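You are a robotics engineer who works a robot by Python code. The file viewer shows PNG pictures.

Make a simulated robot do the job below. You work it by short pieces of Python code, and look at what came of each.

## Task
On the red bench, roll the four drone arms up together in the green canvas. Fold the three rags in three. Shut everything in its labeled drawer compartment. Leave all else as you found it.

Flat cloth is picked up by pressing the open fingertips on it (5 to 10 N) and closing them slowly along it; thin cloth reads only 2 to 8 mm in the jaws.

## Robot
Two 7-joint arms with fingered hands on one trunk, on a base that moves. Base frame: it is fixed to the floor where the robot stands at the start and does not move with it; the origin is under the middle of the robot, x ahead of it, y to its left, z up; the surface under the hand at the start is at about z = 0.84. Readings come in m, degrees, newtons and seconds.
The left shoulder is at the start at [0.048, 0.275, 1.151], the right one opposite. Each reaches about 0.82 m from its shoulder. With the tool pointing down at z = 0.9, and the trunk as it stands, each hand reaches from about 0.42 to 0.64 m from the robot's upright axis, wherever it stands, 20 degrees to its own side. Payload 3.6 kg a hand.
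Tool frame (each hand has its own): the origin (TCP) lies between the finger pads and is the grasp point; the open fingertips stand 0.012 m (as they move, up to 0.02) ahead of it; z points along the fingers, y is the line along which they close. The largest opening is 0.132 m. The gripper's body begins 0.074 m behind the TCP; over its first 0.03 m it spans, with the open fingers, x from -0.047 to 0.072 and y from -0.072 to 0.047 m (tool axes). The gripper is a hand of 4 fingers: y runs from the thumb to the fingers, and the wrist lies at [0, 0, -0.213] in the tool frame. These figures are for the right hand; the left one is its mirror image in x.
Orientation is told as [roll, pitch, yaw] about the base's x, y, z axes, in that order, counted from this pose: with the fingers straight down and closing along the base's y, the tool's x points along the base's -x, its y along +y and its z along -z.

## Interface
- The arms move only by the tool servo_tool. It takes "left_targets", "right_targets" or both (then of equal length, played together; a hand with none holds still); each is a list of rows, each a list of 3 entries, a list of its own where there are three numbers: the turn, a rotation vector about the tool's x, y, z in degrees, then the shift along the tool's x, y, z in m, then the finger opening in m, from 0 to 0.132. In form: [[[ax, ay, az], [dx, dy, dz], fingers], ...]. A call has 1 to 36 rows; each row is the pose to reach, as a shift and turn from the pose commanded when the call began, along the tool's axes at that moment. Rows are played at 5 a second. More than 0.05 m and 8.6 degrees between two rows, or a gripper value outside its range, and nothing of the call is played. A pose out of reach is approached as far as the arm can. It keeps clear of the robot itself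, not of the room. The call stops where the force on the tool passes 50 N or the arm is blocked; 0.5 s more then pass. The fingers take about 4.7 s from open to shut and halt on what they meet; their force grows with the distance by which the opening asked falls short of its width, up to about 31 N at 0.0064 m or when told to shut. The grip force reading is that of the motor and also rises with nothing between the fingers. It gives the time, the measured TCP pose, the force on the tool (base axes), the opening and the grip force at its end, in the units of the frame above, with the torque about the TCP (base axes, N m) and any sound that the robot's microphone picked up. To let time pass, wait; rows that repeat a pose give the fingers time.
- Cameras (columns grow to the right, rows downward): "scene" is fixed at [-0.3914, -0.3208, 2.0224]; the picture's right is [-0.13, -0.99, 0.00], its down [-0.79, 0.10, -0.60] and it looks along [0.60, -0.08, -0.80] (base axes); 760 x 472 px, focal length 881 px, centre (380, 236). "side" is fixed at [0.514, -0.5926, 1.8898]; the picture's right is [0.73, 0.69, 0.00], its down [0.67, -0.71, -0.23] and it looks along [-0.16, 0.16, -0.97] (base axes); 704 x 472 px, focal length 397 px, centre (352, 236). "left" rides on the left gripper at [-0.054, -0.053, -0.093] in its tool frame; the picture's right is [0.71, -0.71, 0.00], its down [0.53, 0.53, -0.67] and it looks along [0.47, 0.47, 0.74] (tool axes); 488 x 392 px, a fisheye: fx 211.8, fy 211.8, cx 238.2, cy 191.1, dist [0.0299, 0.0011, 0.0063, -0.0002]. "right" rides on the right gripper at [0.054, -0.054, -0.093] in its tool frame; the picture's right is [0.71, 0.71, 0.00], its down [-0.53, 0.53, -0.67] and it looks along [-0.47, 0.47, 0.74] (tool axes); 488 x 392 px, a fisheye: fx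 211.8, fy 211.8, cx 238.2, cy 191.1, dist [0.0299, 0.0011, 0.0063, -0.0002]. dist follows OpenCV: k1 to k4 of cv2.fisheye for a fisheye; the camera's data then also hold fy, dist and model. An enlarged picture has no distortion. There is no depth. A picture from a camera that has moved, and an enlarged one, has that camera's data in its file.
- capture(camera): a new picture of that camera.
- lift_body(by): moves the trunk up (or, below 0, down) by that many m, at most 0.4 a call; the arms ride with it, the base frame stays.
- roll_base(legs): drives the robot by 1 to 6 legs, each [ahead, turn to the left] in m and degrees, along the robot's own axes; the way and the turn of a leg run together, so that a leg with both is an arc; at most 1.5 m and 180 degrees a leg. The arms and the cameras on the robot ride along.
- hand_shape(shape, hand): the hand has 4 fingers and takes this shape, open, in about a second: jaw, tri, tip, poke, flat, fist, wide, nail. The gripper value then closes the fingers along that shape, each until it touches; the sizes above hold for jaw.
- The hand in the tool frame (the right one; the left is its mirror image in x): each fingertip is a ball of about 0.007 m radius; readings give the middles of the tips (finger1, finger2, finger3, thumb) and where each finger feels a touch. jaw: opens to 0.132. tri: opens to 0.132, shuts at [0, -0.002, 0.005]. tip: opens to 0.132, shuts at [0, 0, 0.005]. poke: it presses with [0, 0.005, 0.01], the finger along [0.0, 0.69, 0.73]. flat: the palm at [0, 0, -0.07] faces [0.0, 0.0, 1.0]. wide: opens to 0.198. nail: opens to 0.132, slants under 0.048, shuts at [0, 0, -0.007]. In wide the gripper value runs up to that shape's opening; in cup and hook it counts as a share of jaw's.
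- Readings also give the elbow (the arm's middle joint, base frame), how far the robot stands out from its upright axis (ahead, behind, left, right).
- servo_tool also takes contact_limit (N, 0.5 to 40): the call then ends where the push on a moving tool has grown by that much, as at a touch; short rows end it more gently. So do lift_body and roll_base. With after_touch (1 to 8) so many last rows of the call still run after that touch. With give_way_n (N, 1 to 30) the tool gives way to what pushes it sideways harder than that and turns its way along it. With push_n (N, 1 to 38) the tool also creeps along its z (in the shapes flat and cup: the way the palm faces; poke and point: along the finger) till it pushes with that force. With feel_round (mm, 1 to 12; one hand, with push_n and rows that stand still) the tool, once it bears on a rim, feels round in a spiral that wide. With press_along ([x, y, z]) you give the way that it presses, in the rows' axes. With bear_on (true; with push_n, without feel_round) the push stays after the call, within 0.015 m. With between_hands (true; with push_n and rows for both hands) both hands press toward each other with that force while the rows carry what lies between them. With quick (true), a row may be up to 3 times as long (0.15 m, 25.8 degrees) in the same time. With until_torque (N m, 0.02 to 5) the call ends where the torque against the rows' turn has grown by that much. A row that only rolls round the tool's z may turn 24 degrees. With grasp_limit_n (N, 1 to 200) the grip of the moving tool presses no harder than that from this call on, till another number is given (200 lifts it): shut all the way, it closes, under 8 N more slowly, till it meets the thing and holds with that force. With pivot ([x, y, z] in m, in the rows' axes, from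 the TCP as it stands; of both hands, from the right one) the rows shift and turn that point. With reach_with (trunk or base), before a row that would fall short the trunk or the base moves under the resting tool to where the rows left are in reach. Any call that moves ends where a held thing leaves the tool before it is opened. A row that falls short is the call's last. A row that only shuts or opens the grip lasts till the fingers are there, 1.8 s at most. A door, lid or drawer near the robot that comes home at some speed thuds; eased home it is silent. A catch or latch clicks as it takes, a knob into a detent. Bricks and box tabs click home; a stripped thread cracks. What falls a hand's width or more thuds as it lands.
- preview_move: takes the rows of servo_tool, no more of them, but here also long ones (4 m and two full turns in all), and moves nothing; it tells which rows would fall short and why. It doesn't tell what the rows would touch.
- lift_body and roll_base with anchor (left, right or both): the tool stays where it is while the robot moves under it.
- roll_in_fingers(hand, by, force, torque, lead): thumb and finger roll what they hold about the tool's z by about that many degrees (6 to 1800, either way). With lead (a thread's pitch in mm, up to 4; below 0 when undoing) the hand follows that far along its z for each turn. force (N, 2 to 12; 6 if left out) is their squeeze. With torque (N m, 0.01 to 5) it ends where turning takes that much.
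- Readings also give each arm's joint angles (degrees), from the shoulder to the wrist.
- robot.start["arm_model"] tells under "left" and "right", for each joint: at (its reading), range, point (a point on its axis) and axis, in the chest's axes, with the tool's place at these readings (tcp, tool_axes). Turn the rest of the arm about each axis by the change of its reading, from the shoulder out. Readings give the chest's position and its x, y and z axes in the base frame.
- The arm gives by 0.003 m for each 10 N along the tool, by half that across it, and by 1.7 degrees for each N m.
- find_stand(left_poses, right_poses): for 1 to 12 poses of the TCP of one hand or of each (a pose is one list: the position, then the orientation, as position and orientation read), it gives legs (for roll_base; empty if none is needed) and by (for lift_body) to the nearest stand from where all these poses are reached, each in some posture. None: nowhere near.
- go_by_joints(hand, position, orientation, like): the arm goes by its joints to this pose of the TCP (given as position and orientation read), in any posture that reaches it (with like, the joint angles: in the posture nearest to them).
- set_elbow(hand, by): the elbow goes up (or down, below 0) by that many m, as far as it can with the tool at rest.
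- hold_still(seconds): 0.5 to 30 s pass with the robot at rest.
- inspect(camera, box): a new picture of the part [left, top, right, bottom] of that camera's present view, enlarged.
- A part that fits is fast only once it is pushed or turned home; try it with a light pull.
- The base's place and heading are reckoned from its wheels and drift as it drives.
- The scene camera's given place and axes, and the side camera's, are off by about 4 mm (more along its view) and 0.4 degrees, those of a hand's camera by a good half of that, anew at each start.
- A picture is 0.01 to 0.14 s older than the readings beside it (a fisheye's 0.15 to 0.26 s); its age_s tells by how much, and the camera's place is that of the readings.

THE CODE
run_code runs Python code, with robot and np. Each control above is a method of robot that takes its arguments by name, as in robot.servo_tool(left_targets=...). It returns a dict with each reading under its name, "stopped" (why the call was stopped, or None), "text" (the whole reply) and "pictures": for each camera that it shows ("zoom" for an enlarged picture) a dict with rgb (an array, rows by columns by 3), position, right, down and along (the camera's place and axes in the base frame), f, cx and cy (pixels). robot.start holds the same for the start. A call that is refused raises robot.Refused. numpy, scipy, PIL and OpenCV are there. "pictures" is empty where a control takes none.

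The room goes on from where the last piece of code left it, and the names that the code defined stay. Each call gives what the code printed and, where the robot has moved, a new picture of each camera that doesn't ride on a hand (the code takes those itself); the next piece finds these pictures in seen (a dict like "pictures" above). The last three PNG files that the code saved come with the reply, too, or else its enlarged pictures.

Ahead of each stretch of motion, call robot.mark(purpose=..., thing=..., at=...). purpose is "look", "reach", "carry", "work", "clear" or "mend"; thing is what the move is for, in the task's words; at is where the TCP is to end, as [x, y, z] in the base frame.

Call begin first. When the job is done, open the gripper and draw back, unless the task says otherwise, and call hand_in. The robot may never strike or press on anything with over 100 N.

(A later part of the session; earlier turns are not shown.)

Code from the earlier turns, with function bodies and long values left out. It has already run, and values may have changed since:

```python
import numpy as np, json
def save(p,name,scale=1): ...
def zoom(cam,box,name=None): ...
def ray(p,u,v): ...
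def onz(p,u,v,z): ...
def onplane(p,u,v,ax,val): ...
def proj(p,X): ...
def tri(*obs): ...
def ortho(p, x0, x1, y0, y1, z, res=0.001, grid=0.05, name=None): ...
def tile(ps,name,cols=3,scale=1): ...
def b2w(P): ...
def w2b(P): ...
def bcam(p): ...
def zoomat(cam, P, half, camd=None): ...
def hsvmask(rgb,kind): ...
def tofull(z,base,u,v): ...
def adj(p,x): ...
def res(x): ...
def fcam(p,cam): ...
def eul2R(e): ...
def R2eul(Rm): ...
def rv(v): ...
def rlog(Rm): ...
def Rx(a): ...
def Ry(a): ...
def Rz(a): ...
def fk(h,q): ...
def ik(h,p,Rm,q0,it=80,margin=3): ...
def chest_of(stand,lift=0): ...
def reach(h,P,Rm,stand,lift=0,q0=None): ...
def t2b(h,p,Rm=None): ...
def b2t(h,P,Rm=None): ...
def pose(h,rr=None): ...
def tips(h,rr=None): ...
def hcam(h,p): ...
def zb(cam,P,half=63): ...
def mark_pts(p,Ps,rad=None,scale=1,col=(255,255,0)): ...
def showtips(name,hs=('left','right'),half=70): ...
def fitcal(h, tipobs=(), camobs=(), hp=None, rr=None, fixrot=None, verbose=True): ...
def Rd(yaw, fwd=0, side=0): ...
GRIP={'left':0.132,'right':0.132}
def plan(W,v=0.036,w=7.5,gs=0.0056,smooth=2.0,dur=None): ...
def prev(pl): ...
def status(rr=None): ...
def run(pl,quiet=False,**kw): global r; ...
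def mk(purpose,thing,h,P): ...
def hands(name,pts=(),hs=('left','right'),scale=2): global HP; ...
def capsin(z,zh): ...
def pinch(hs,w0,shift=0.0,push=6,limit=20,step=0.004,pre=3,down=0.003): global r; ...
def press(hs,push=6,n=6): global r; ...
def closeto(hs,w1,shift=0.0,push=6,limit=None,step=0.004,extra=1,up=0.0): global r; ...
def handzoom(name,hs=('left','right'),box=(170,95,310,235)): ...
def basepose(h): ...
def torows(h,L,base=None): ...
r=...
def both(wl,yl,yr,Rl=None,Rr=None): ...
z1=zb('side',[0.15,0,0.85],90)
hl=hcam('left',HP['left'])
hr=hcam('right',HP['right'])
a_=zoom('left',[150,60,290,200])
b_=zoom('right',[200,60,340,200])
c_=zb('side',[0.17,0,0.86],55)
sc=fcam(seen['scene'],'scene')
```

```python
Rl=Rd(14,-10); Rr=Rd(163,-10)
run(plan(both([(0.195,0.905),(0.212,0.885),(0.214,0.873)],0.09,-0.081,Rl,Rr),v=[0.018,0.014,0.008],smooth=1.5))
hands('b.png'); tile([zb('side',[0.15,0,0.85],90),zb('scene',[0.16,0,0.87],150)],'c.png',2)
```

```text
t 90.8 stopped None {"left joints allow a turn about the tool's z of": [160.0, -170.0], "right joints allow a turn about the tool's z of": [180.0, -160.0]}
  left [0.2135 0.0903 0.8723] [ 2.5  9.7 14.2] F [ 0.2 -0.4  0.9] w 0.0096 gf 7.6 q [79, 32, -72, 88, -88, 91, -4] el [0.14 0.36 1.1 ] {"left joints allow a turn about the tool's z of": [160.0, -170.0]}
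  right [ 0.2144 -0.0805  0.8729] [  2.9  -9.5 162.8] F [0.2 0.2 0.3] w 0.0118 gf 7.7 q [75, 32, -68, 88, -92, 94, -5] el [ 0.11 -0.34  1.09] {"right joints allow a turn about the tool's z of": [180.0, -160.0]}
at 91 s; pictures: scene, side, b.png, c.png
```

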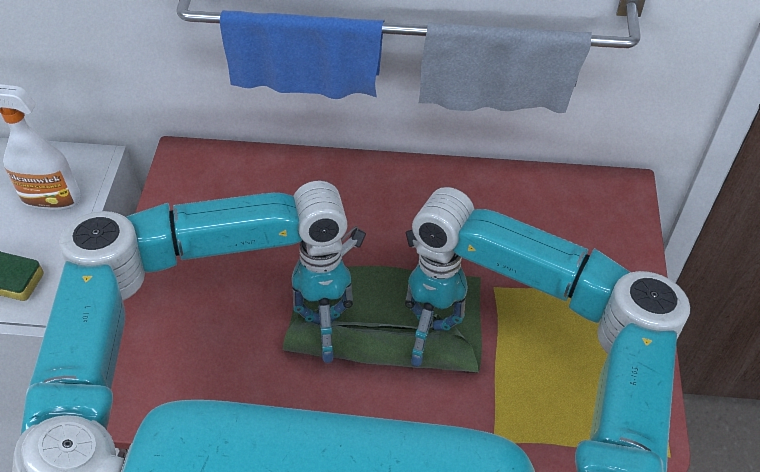

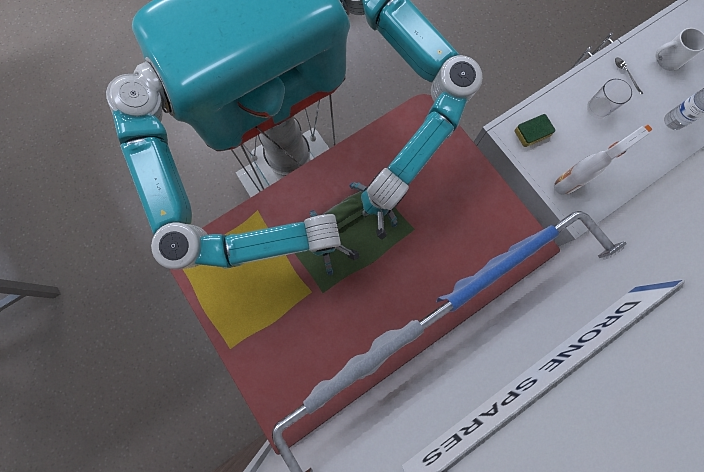

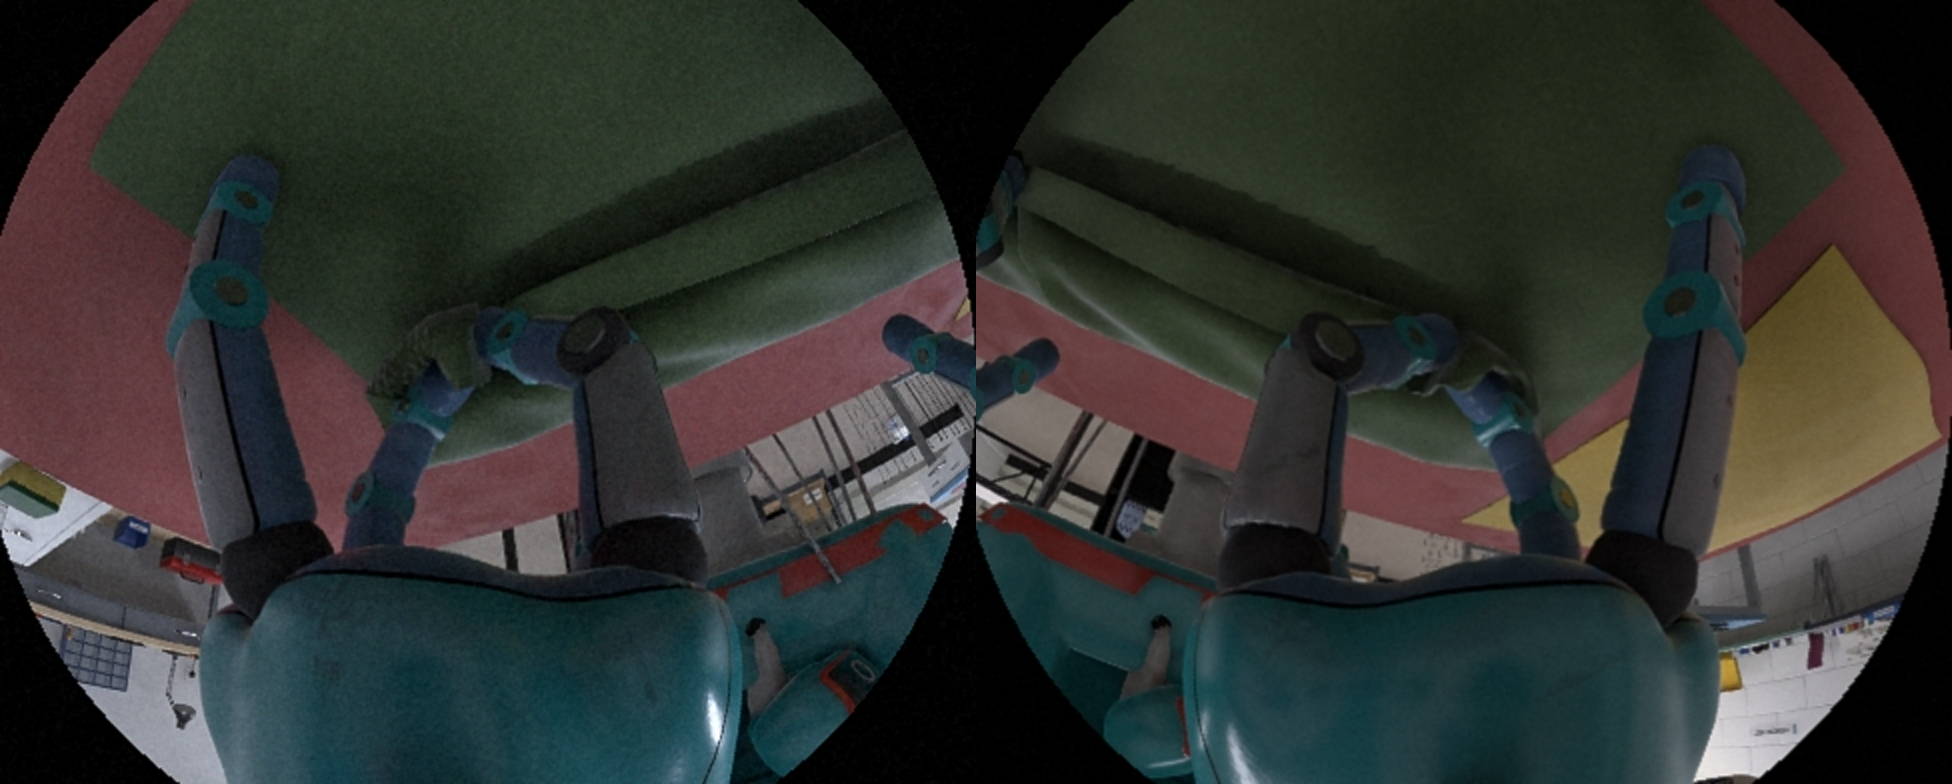

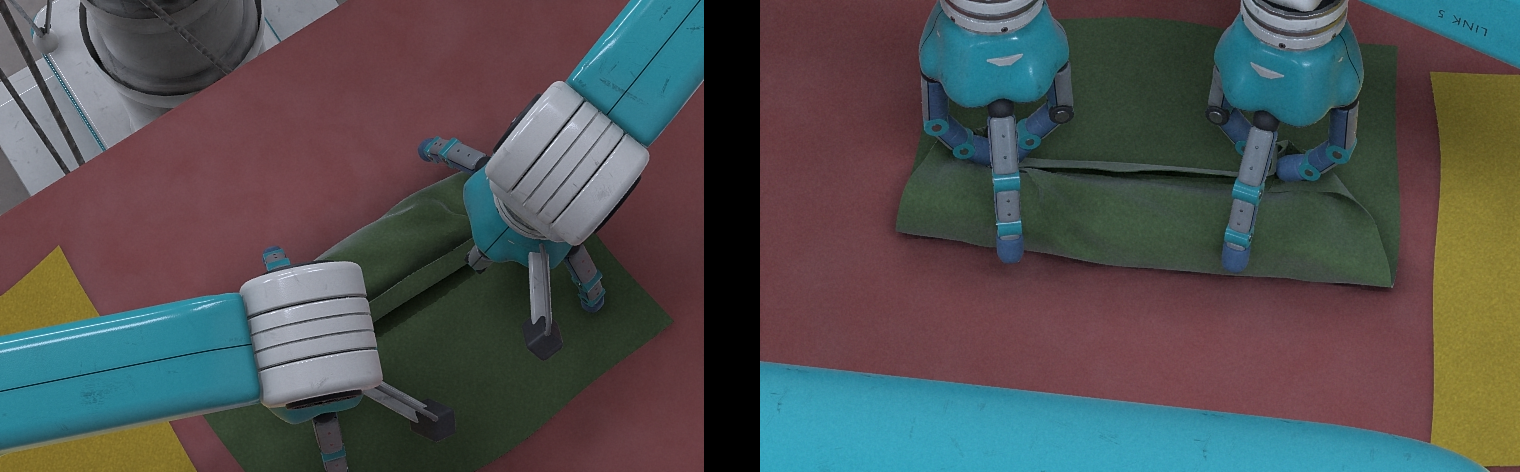

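```python
mk('clear','green canvas','right',[0.28,-0.1,0.905])
GRIP.update(left=0.01,right=0.01)
run(plan({'left':[(None,None,0.05),([0.222,0.095,0.895],None,0.062),([0.28,0.108,0.905],Rd(5),0.062)],'right':[(None,None,0.05),([0.222,-0.086,0.895],None,0.062),([0.28,-0.105,0.905],Rd(175),0.062)]},v=[0.01,0.012,0.025],smooth=1.5))
hands('b.png'); tile([zb('side',[0.17,0,0.85],90),zb('scene',[0.2,0,0.87],150)],'c.png',2)
```

```text
t 96.6 stopped None {"left joints allow a turn about the tool's z of": [150.0, -190.0], "right joints allow a turn about the tool's z of": [200.0, -140.0]}
  left [0.2797 0.1072 0.9046] [0.  0.2 5.1] F [0.  0.  0.5] w 0.0611 gf 0.0 q [83, 34, -71, 83, -93, 89, -18] el [0.14 0.36 1.13] {"left joints allow a turn about the tool's z of": [150.0, -190.0]}
  right [ 0.2793 -0.1056  0.9047] [  0.   -0.5 174.9] F [-0.2  0.1  0.1] w 0.0614 gf 0.1 q [79, 35, -67, 83, -96, 92, -24] el [ 0.11 -0.34  1.12] {"right joints allow a turn about the tool's z of": [200.0, -140.0]}
at 97 s; pictures: scene, side, b.png, c.png
```

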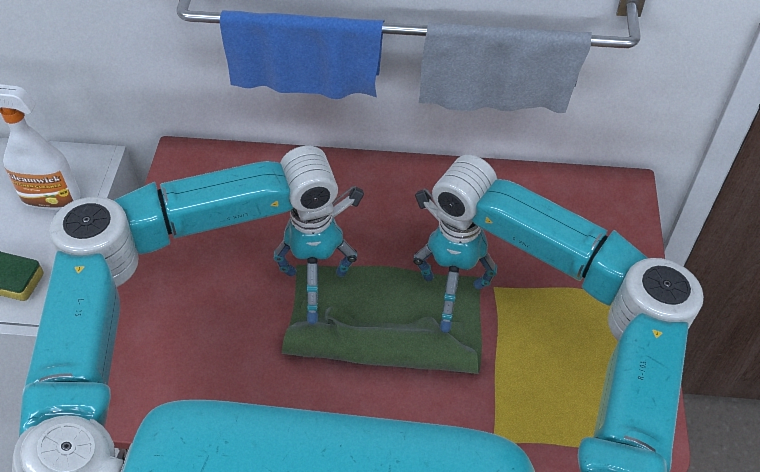

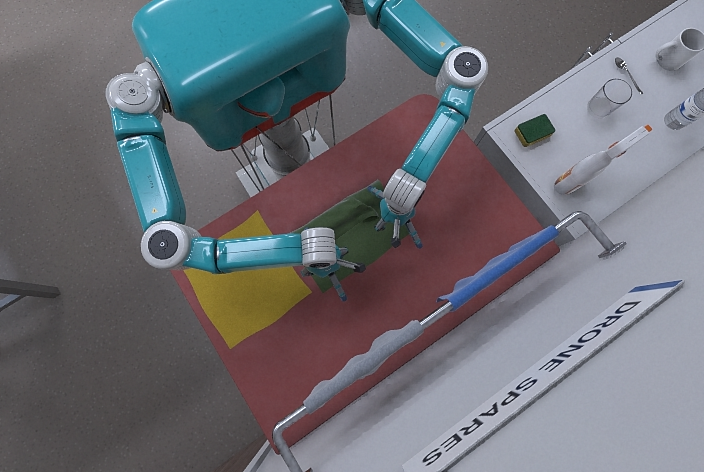

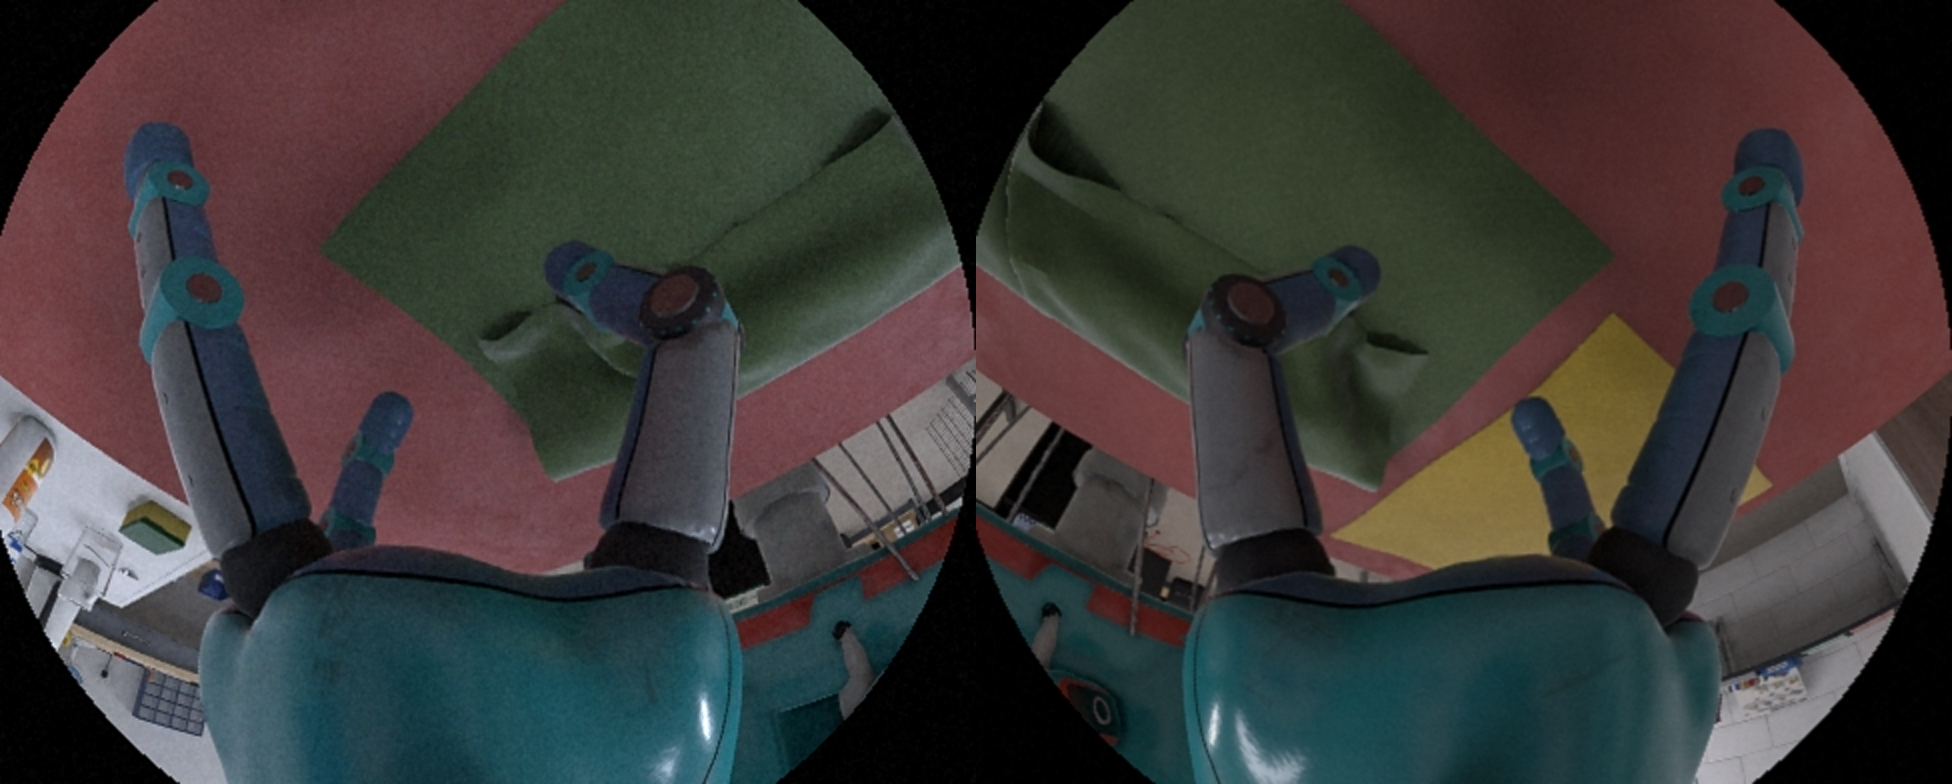

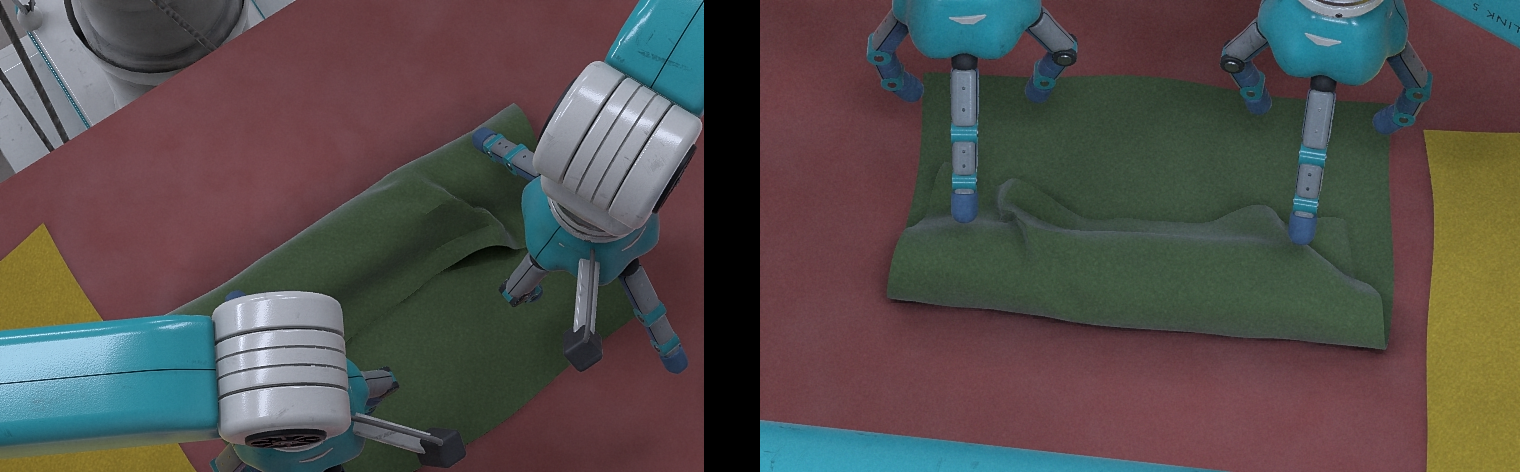

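```python
hl=hcam('left',HP['left']); hr=hcam('right',HP['right'])
cL=onz(hl,320/2,249/2,0.843); cR=onz(hr,(1614-976)/2,257/2,0.843); print(cL,cR)
PLc=np.array([cL[0]-0.013,cL[1]-0.046]); PRc=np.array([cR[0]-0.012,cR[1]+0.046])
mk('reach','green canvas','right',[*PRc,0.856])
run(plan({'left':[([*PLc,0.872],Rd(0),0.062),([*PLc,0.8575],None)],'right':[([*PRc,0.872],Rd(180),0.062),([*PRc,0.8575],None)]},v=[0.02,0.007],smooth=1.5),grasp_limit_n=8,quiet=True)
press(('left','right'),6,5)
mk('work','green canvas','right',[PRc[0],PRc[1]+0.018,0.856])
closeto(('left','right'),0.0,-0.018,extra=3,step=0.005,push=5)
hands('b.png'); handzoom('a.png')
```

```text
[0.32787017 0.14923803 0.843     ] [ 0.32639386 -0.15441895  0.843     ]
t 100.0 stopped None {"left joints allow a turn about the tool's z of": [140.0, -200.0], "right joints allow a turn about the tool's z of": [210.0, -130.0]}
  left [0.3155 0.1042 0.8561] [ 0.  -0.3  0.2] F [0.6 0.2 6. ] w 0.0622 gf 0.0 q [81, 28, -74, 70, -96, 84, -31] el [0.14 0.33 1.1 ] {'left_mean force': [0.36, 0.01, 4.6], "left joints allow a turn about the tool's z of": [140.0, -200.0]}
  right [ 0.315  -0.1079  0.8542] [1.000e-01 5.000e-01 1.799e+02] F [-0.9 -0.4  6.7] w 0.0622 gf 0.0 q [77, 29, -70, 70, -100, 86, -37] el [ 0.12 -0.32  1.09] {'right_mean force': [0.04, -0.24, 4.43], "right joints allow a turn about the tool's z of": [210.0, -130.0]}
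[[-0.0958, -0.0005, -0.0092], [-0.0004, 0.0377, 0.0046], [0.0954, -0.0005, -0.0089], [0.0008, -0.037, 0.0047]] [[0.0972, 0.001, -0.0098], [0.0002, 0.0384, 0.0053], [-0.0965, -0.0004, -0.0096], [-0.0004, -0.0379, 0.0043]]
t 103.7 stopped None {"left joints allow a turn about the tool's z of": [140.0, -200.0], "right joints allow a turn about the tool's z of": [210.0, -130.0]}
  left [0.3148 0.0857 0.8529] [-0.1  0.   0.2] F [-0.9  0.3  7.1] w 0.0122 gf 8.5 q [81, 25, -74, 67, -96, 84, -31] el [0.14 0.32 1.1 ] {'left_mean force': [-0.26, 0.36, 6.15], "left joints allow a turn about the tool's z of": [140.0, -200.0]}
  right [ 0.3147 -0.091   0.8513] [-1.000e-01  1.000e-01  1.799e+02] F [-1.  -0.1  6.2] w 0.0129 gf 8.0 q [78, 27, -70, 67, -100, 86, -36] el [ 0.12 -0.3   1.09] {'right_mean force': [-0.66, -0.66, 5.59], "right joints allow a turn about the tool's z of": [210.0, -130.0]}
[[-0.085, -0.0001, -0.0002], [-0.0006, 0.0059, 0.0008], [0.0765, -0.0008, 0.003], [0.0001, -0.0064, 0.0017]] [[0.0757, -0.0001, 0.0039], [-0.0003, 0.006, 0.0004], [-0.0784, -0.0007, 0.0014], [0.0002, -0.0069, 0.0013]]
at 105 s; pictures: scene, side, b.png, a.png
```

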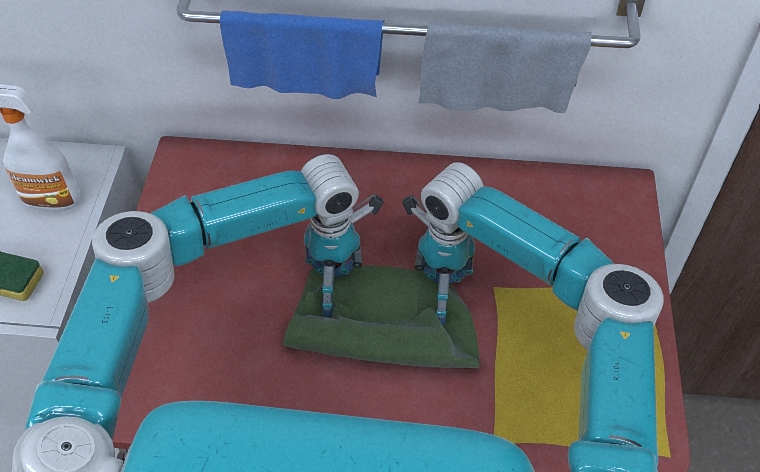

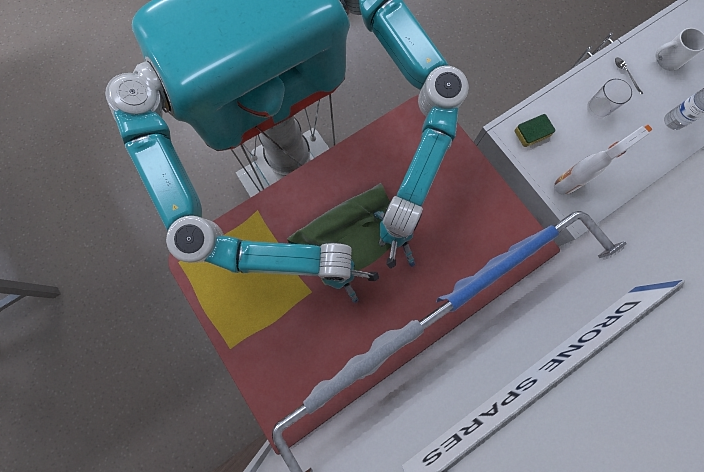

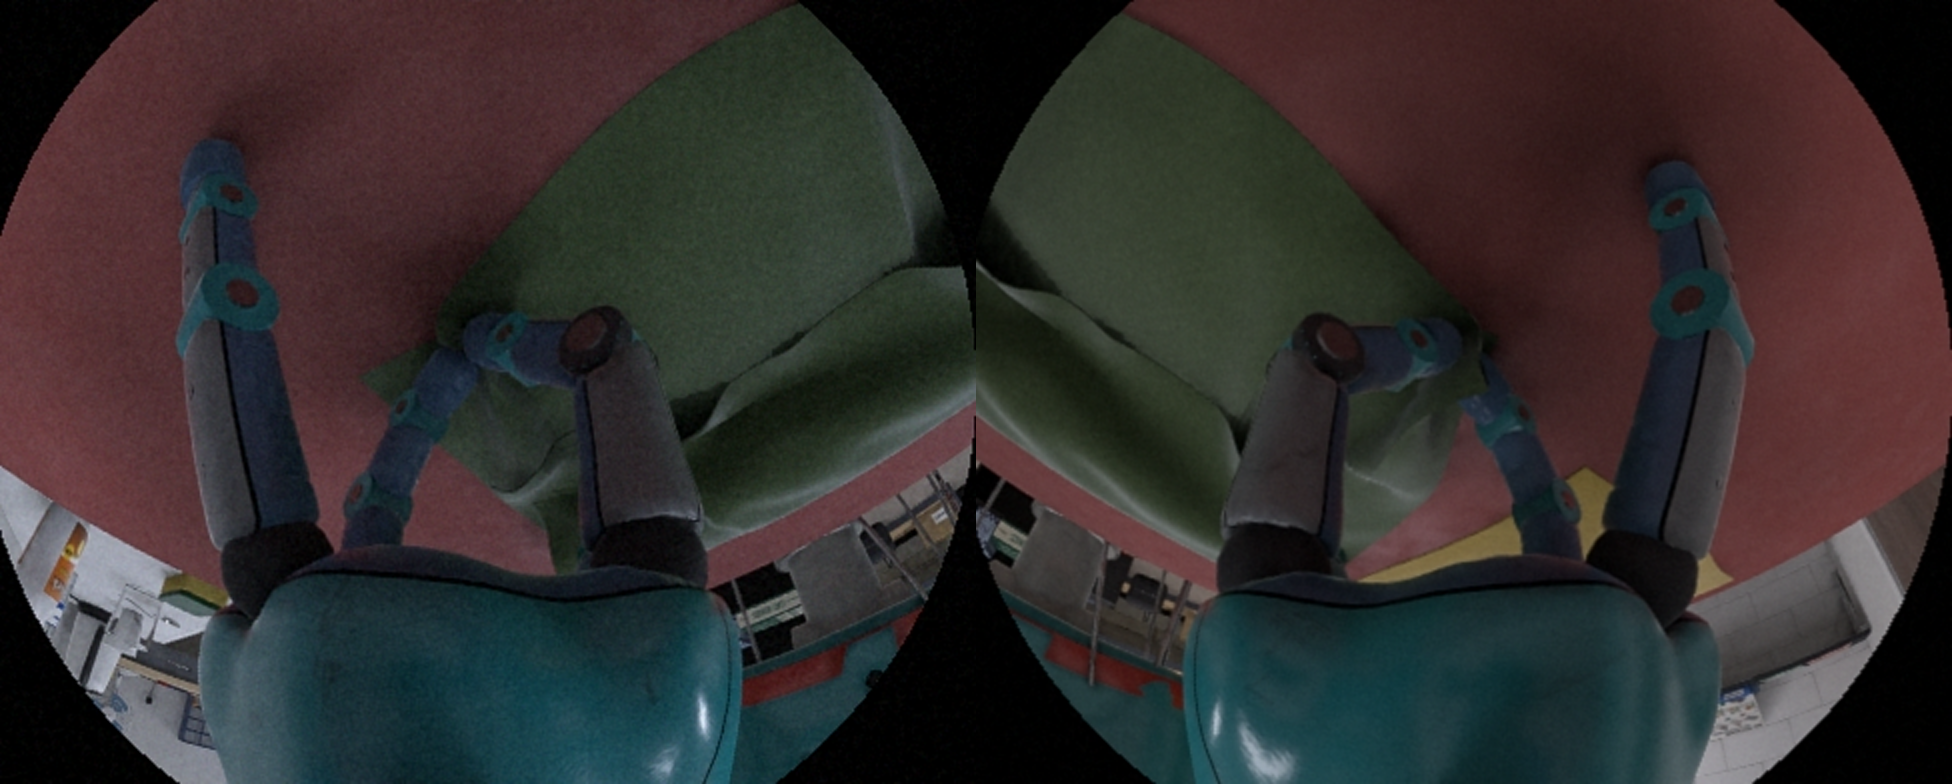

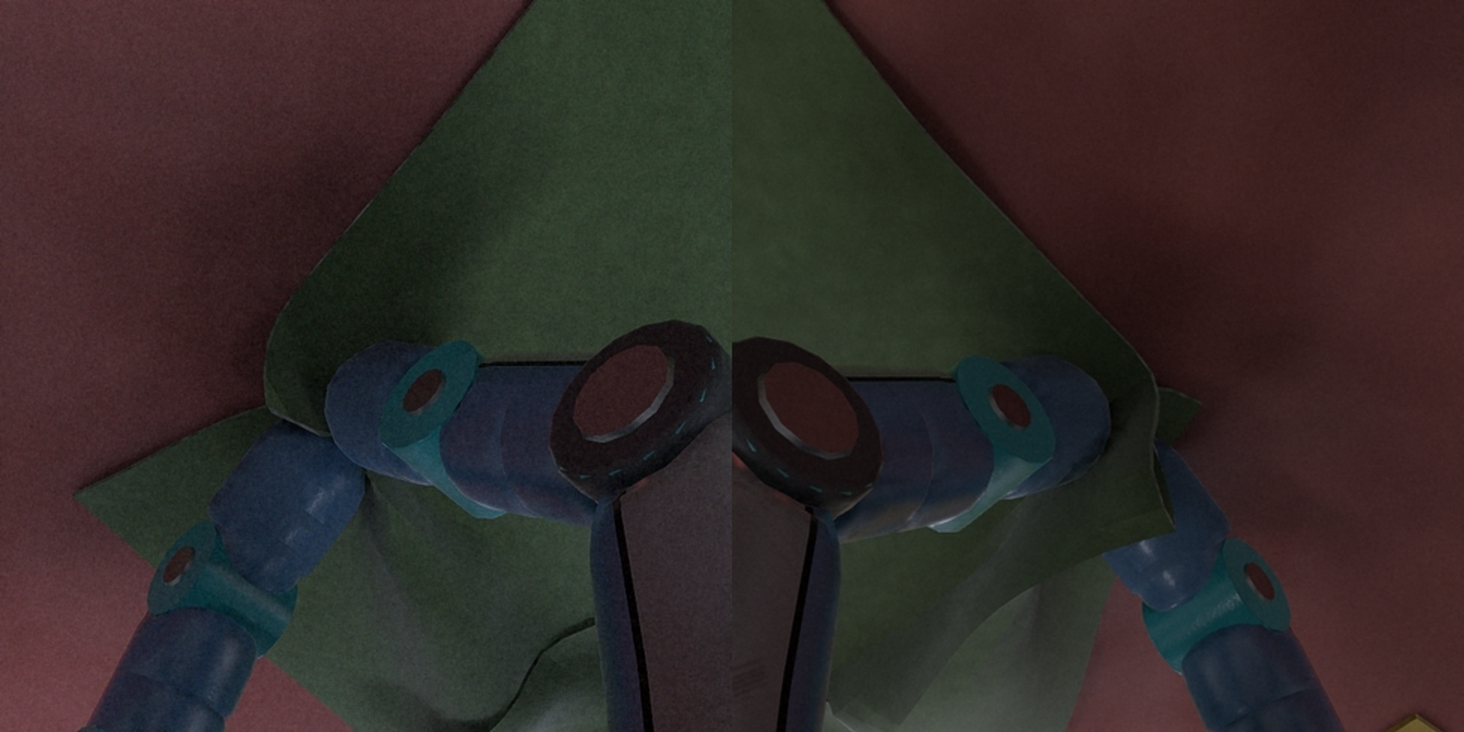

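```python
mk('work','green canvas','right',[0.14,-0.09,0.875])
run(plan(both([(0.314,0.862),(0.303,0.888),(0.268,0.922),(0.225,0.937),(0.19,0.932)],0.0857,-0.09),v=[0.005,0.012,0.02,0.02,0.02],smooth=1.5))
hands('b.png'); tile([zb('side',[0.19,0,0.85],90),zb('scene',[0.2,0,0.87],150)],'c.png',2)
```

```text
t 107.8 stopped None {"left joints allow a turn about the tool's z of": [160.0, -180.0], "right joints allow a turn about the tool's z of": [180.0, -160.0]}
  left [0.1903 0.0864 0.9309] [ 0.2 -0.1  0.1] F [ 0.2 -0.5  0. ] w 0.0104 gf 7.7 q [85, 36, -70, 104, -91, 92, -5] el [0.14 0.37 1.14] {"left joints allow a turn about the tool's z of": [160.0, -180.0]}
  right [ 0.1904 -0.0894  0.9313] [ -0.2   0.3 179.9] F [0.3 0.1 0.1] w 0.0122 gf 8.0 q [79, 40, -66, 106, -94, 94, -10] el [ 0.11 -0.37  1.13] {"right joints allow a turn about the tool's z of": [180.0, -160.0]}
at 108 s; pictures: scene, side, b.png, c.png
```

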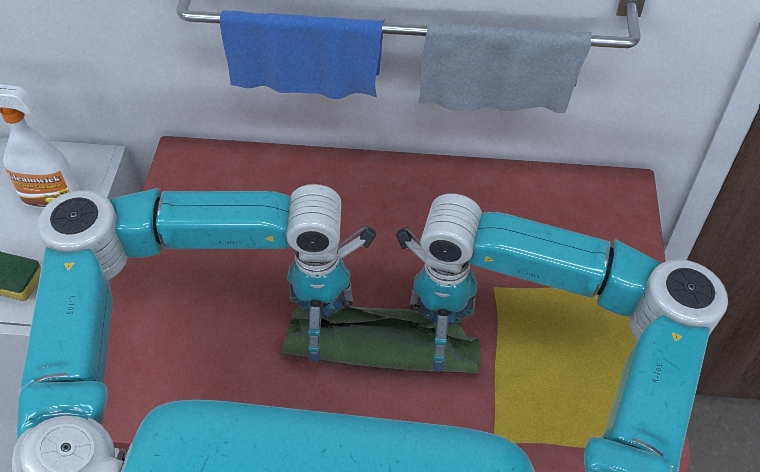

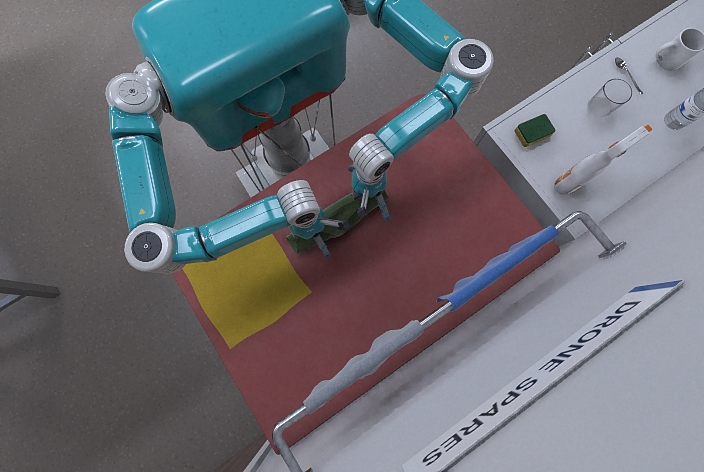

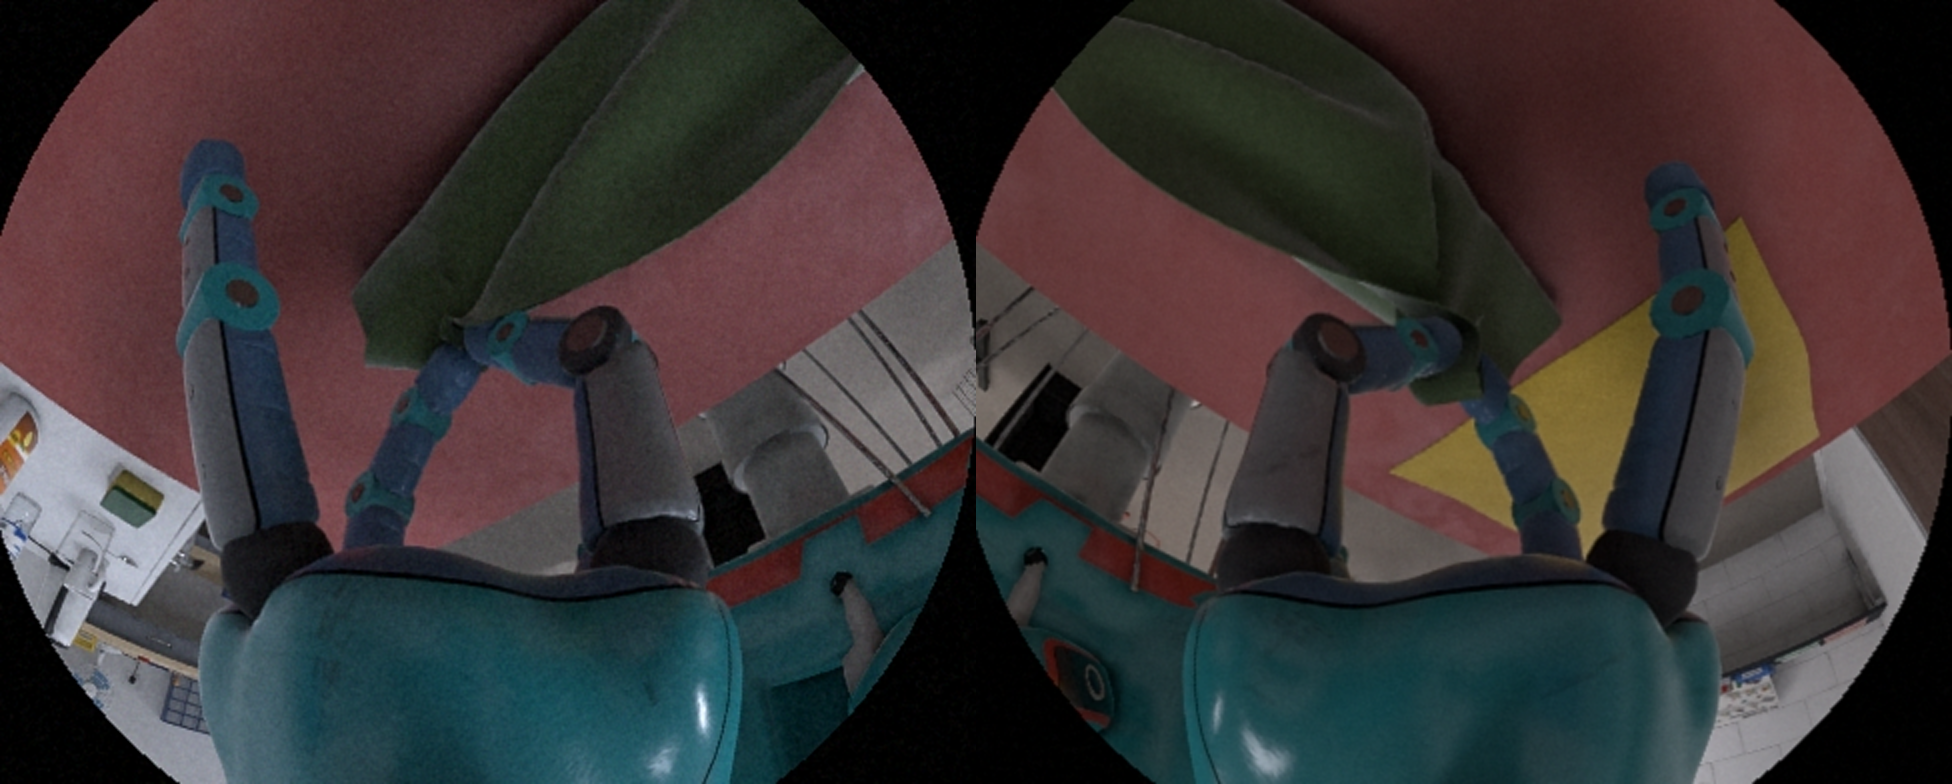

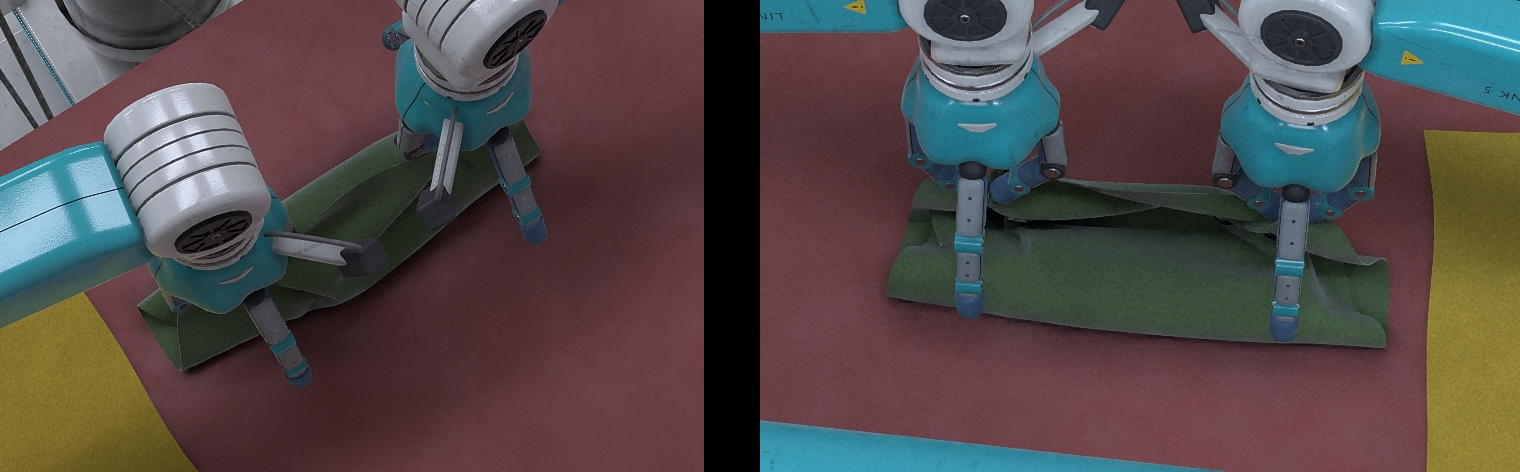

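```python
Rl=Rd(0,10); Rr=Rd(180,10)
run(plan(both([(0.15,0.912),(0.127,0.888),(0.121,0.874)],0.0857,-0.09,Rl,Rr),v=[0.018,0.014,0.008],smooth=1.5))
hands('b.png'); tile([zb('side',[0.17,0,0.85],90),zb('scene',[0.17,0,0.87],150)],'c.png',2)
```

```text
t 110.4 stopped None {"left joints allow a turn about the tool's z of": [190.0, -170.0], "right joints allow a turn about the tool's z of": [170.0, -190.0]}
  left [0.1211 0.085  0.8745] [  0.  -10.    0.1] F [ 0.2 -0.4  0. ] w 0.0104 gf 8.0 q [80, 35, -78, 124, -109, 89, 16] el [0.13 0.37 1.11] {"left joints allow a turn about the tool's z of": [190.0, -170.0]}
  right [ 0.121  -0.0907  0.8739] [   0.3    9.8 -179.9] F [-0.   0.1  0.1] w 0.0122 gf 8.0 q [73, 40, -74, 126, -112, 92, 8] el [ 0.1  -0.38  1.09] {"right joints allow a turn about the tool's z of": [170.0, -190.0]}
at 111 s; pictures: scene, side, b.png, c.png
```

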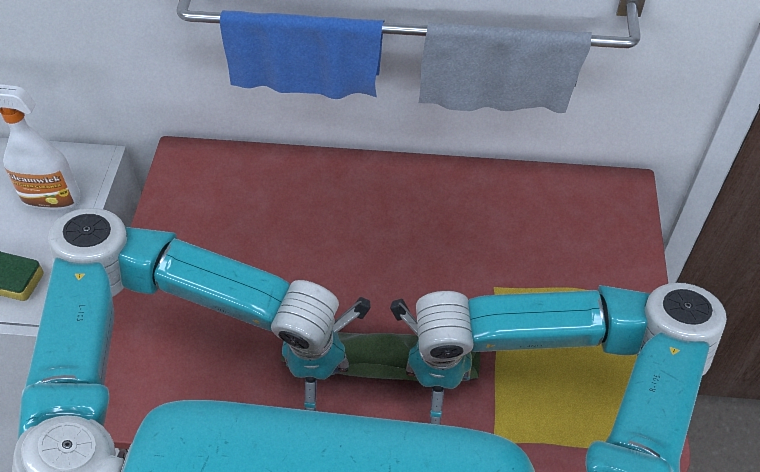

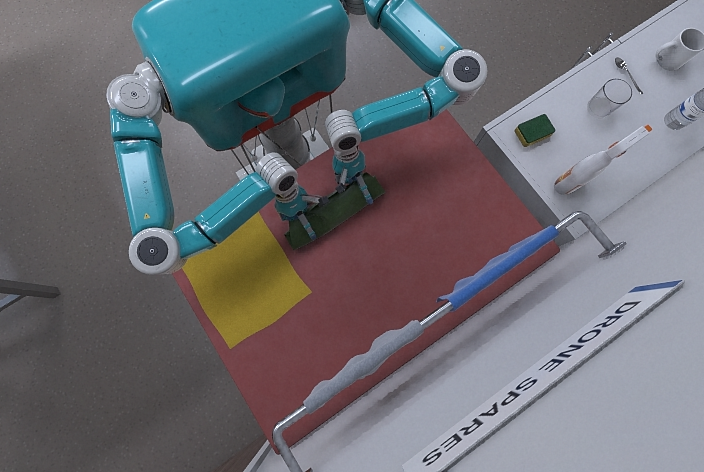

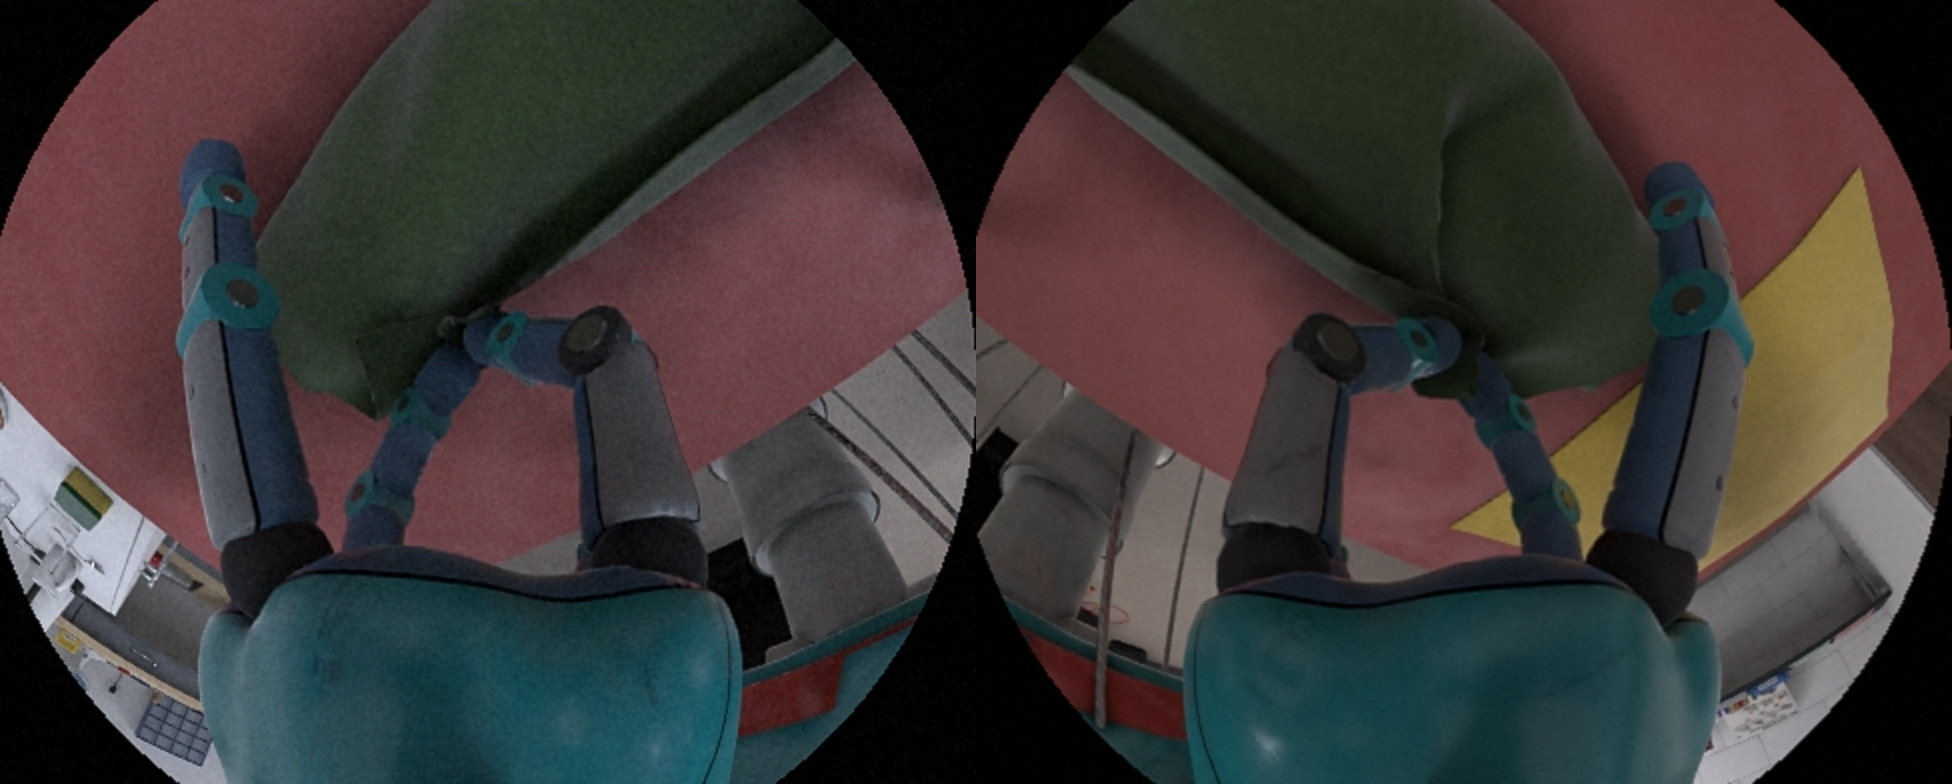

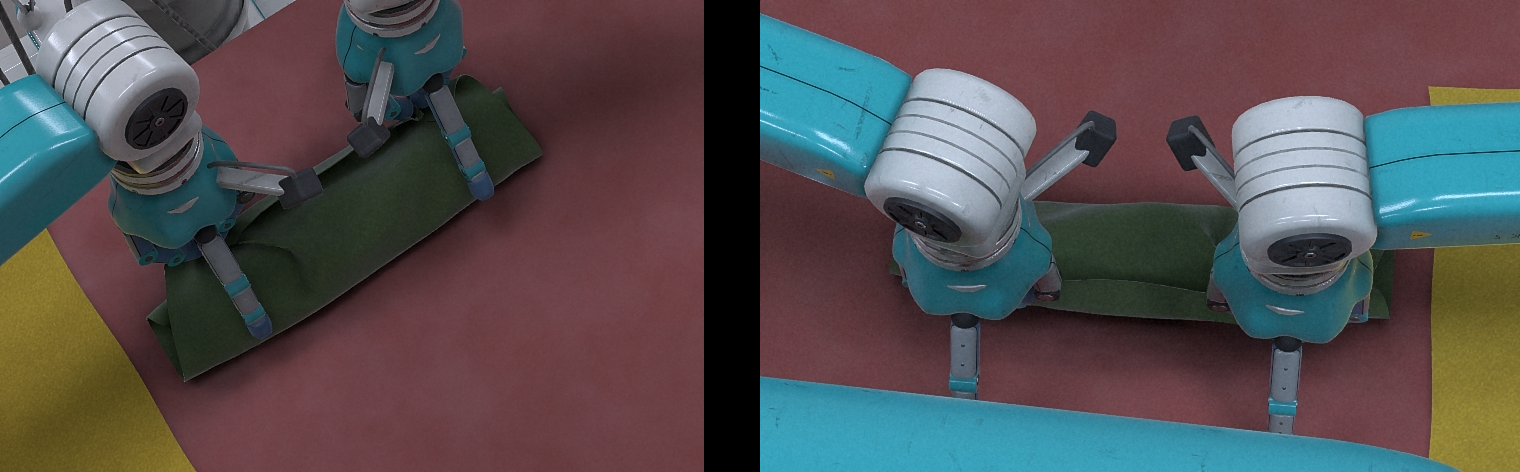

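```python
mk('clear','green canvas','left',[0.15,0.06,0.93])
GRIP.update(left=0.01,right=0.01)
run(plan({'left':[(None,None,0.05),([0.115,0.088,0.9],None,0.062),([0.14,0.07,0.93],Rd(25),0.085)],'right':[(None,None,0.05),([0.115,-0.093,0.9],None,0.062),([0.12,-0.20,0.93],Rd(180),0.062)]},v=[0.01,0.012,0.03],smooth=1.5),quiet=True)
r=robot.hand_shape(shape='jaw',hand='left'); GRIP['left']=0.132; status()
hands('b.png'); tile([zb('side',[0.17,0,0.85],80),zb('scene',[0.17,0,0.87],130)],'c.png',2)
```

```text
t 116.9 stopped None {}
  left [0.14   0.0708 0.9296] [-0.1  0.1 24.8] F [ 0.3 -0.2  0.3] w 0.1317 gf 0.1 q [83, 34, -68, 113, -92, 93, 30] el [0.14 0.36 1.13] {}
  right [ 0.1191 -0.1996  0.9294] [-3.000e-01  1.000e-01 -1.798e+02] F [-0.2  0.5 -0.1] w 0.0618 gf 0.2 q [71, 63, -63, 130, -91, 91, -10] el [ 0.04 -0.48  1.14] {}
at 117 s; pictures: scene, side, b.png, c.png
```

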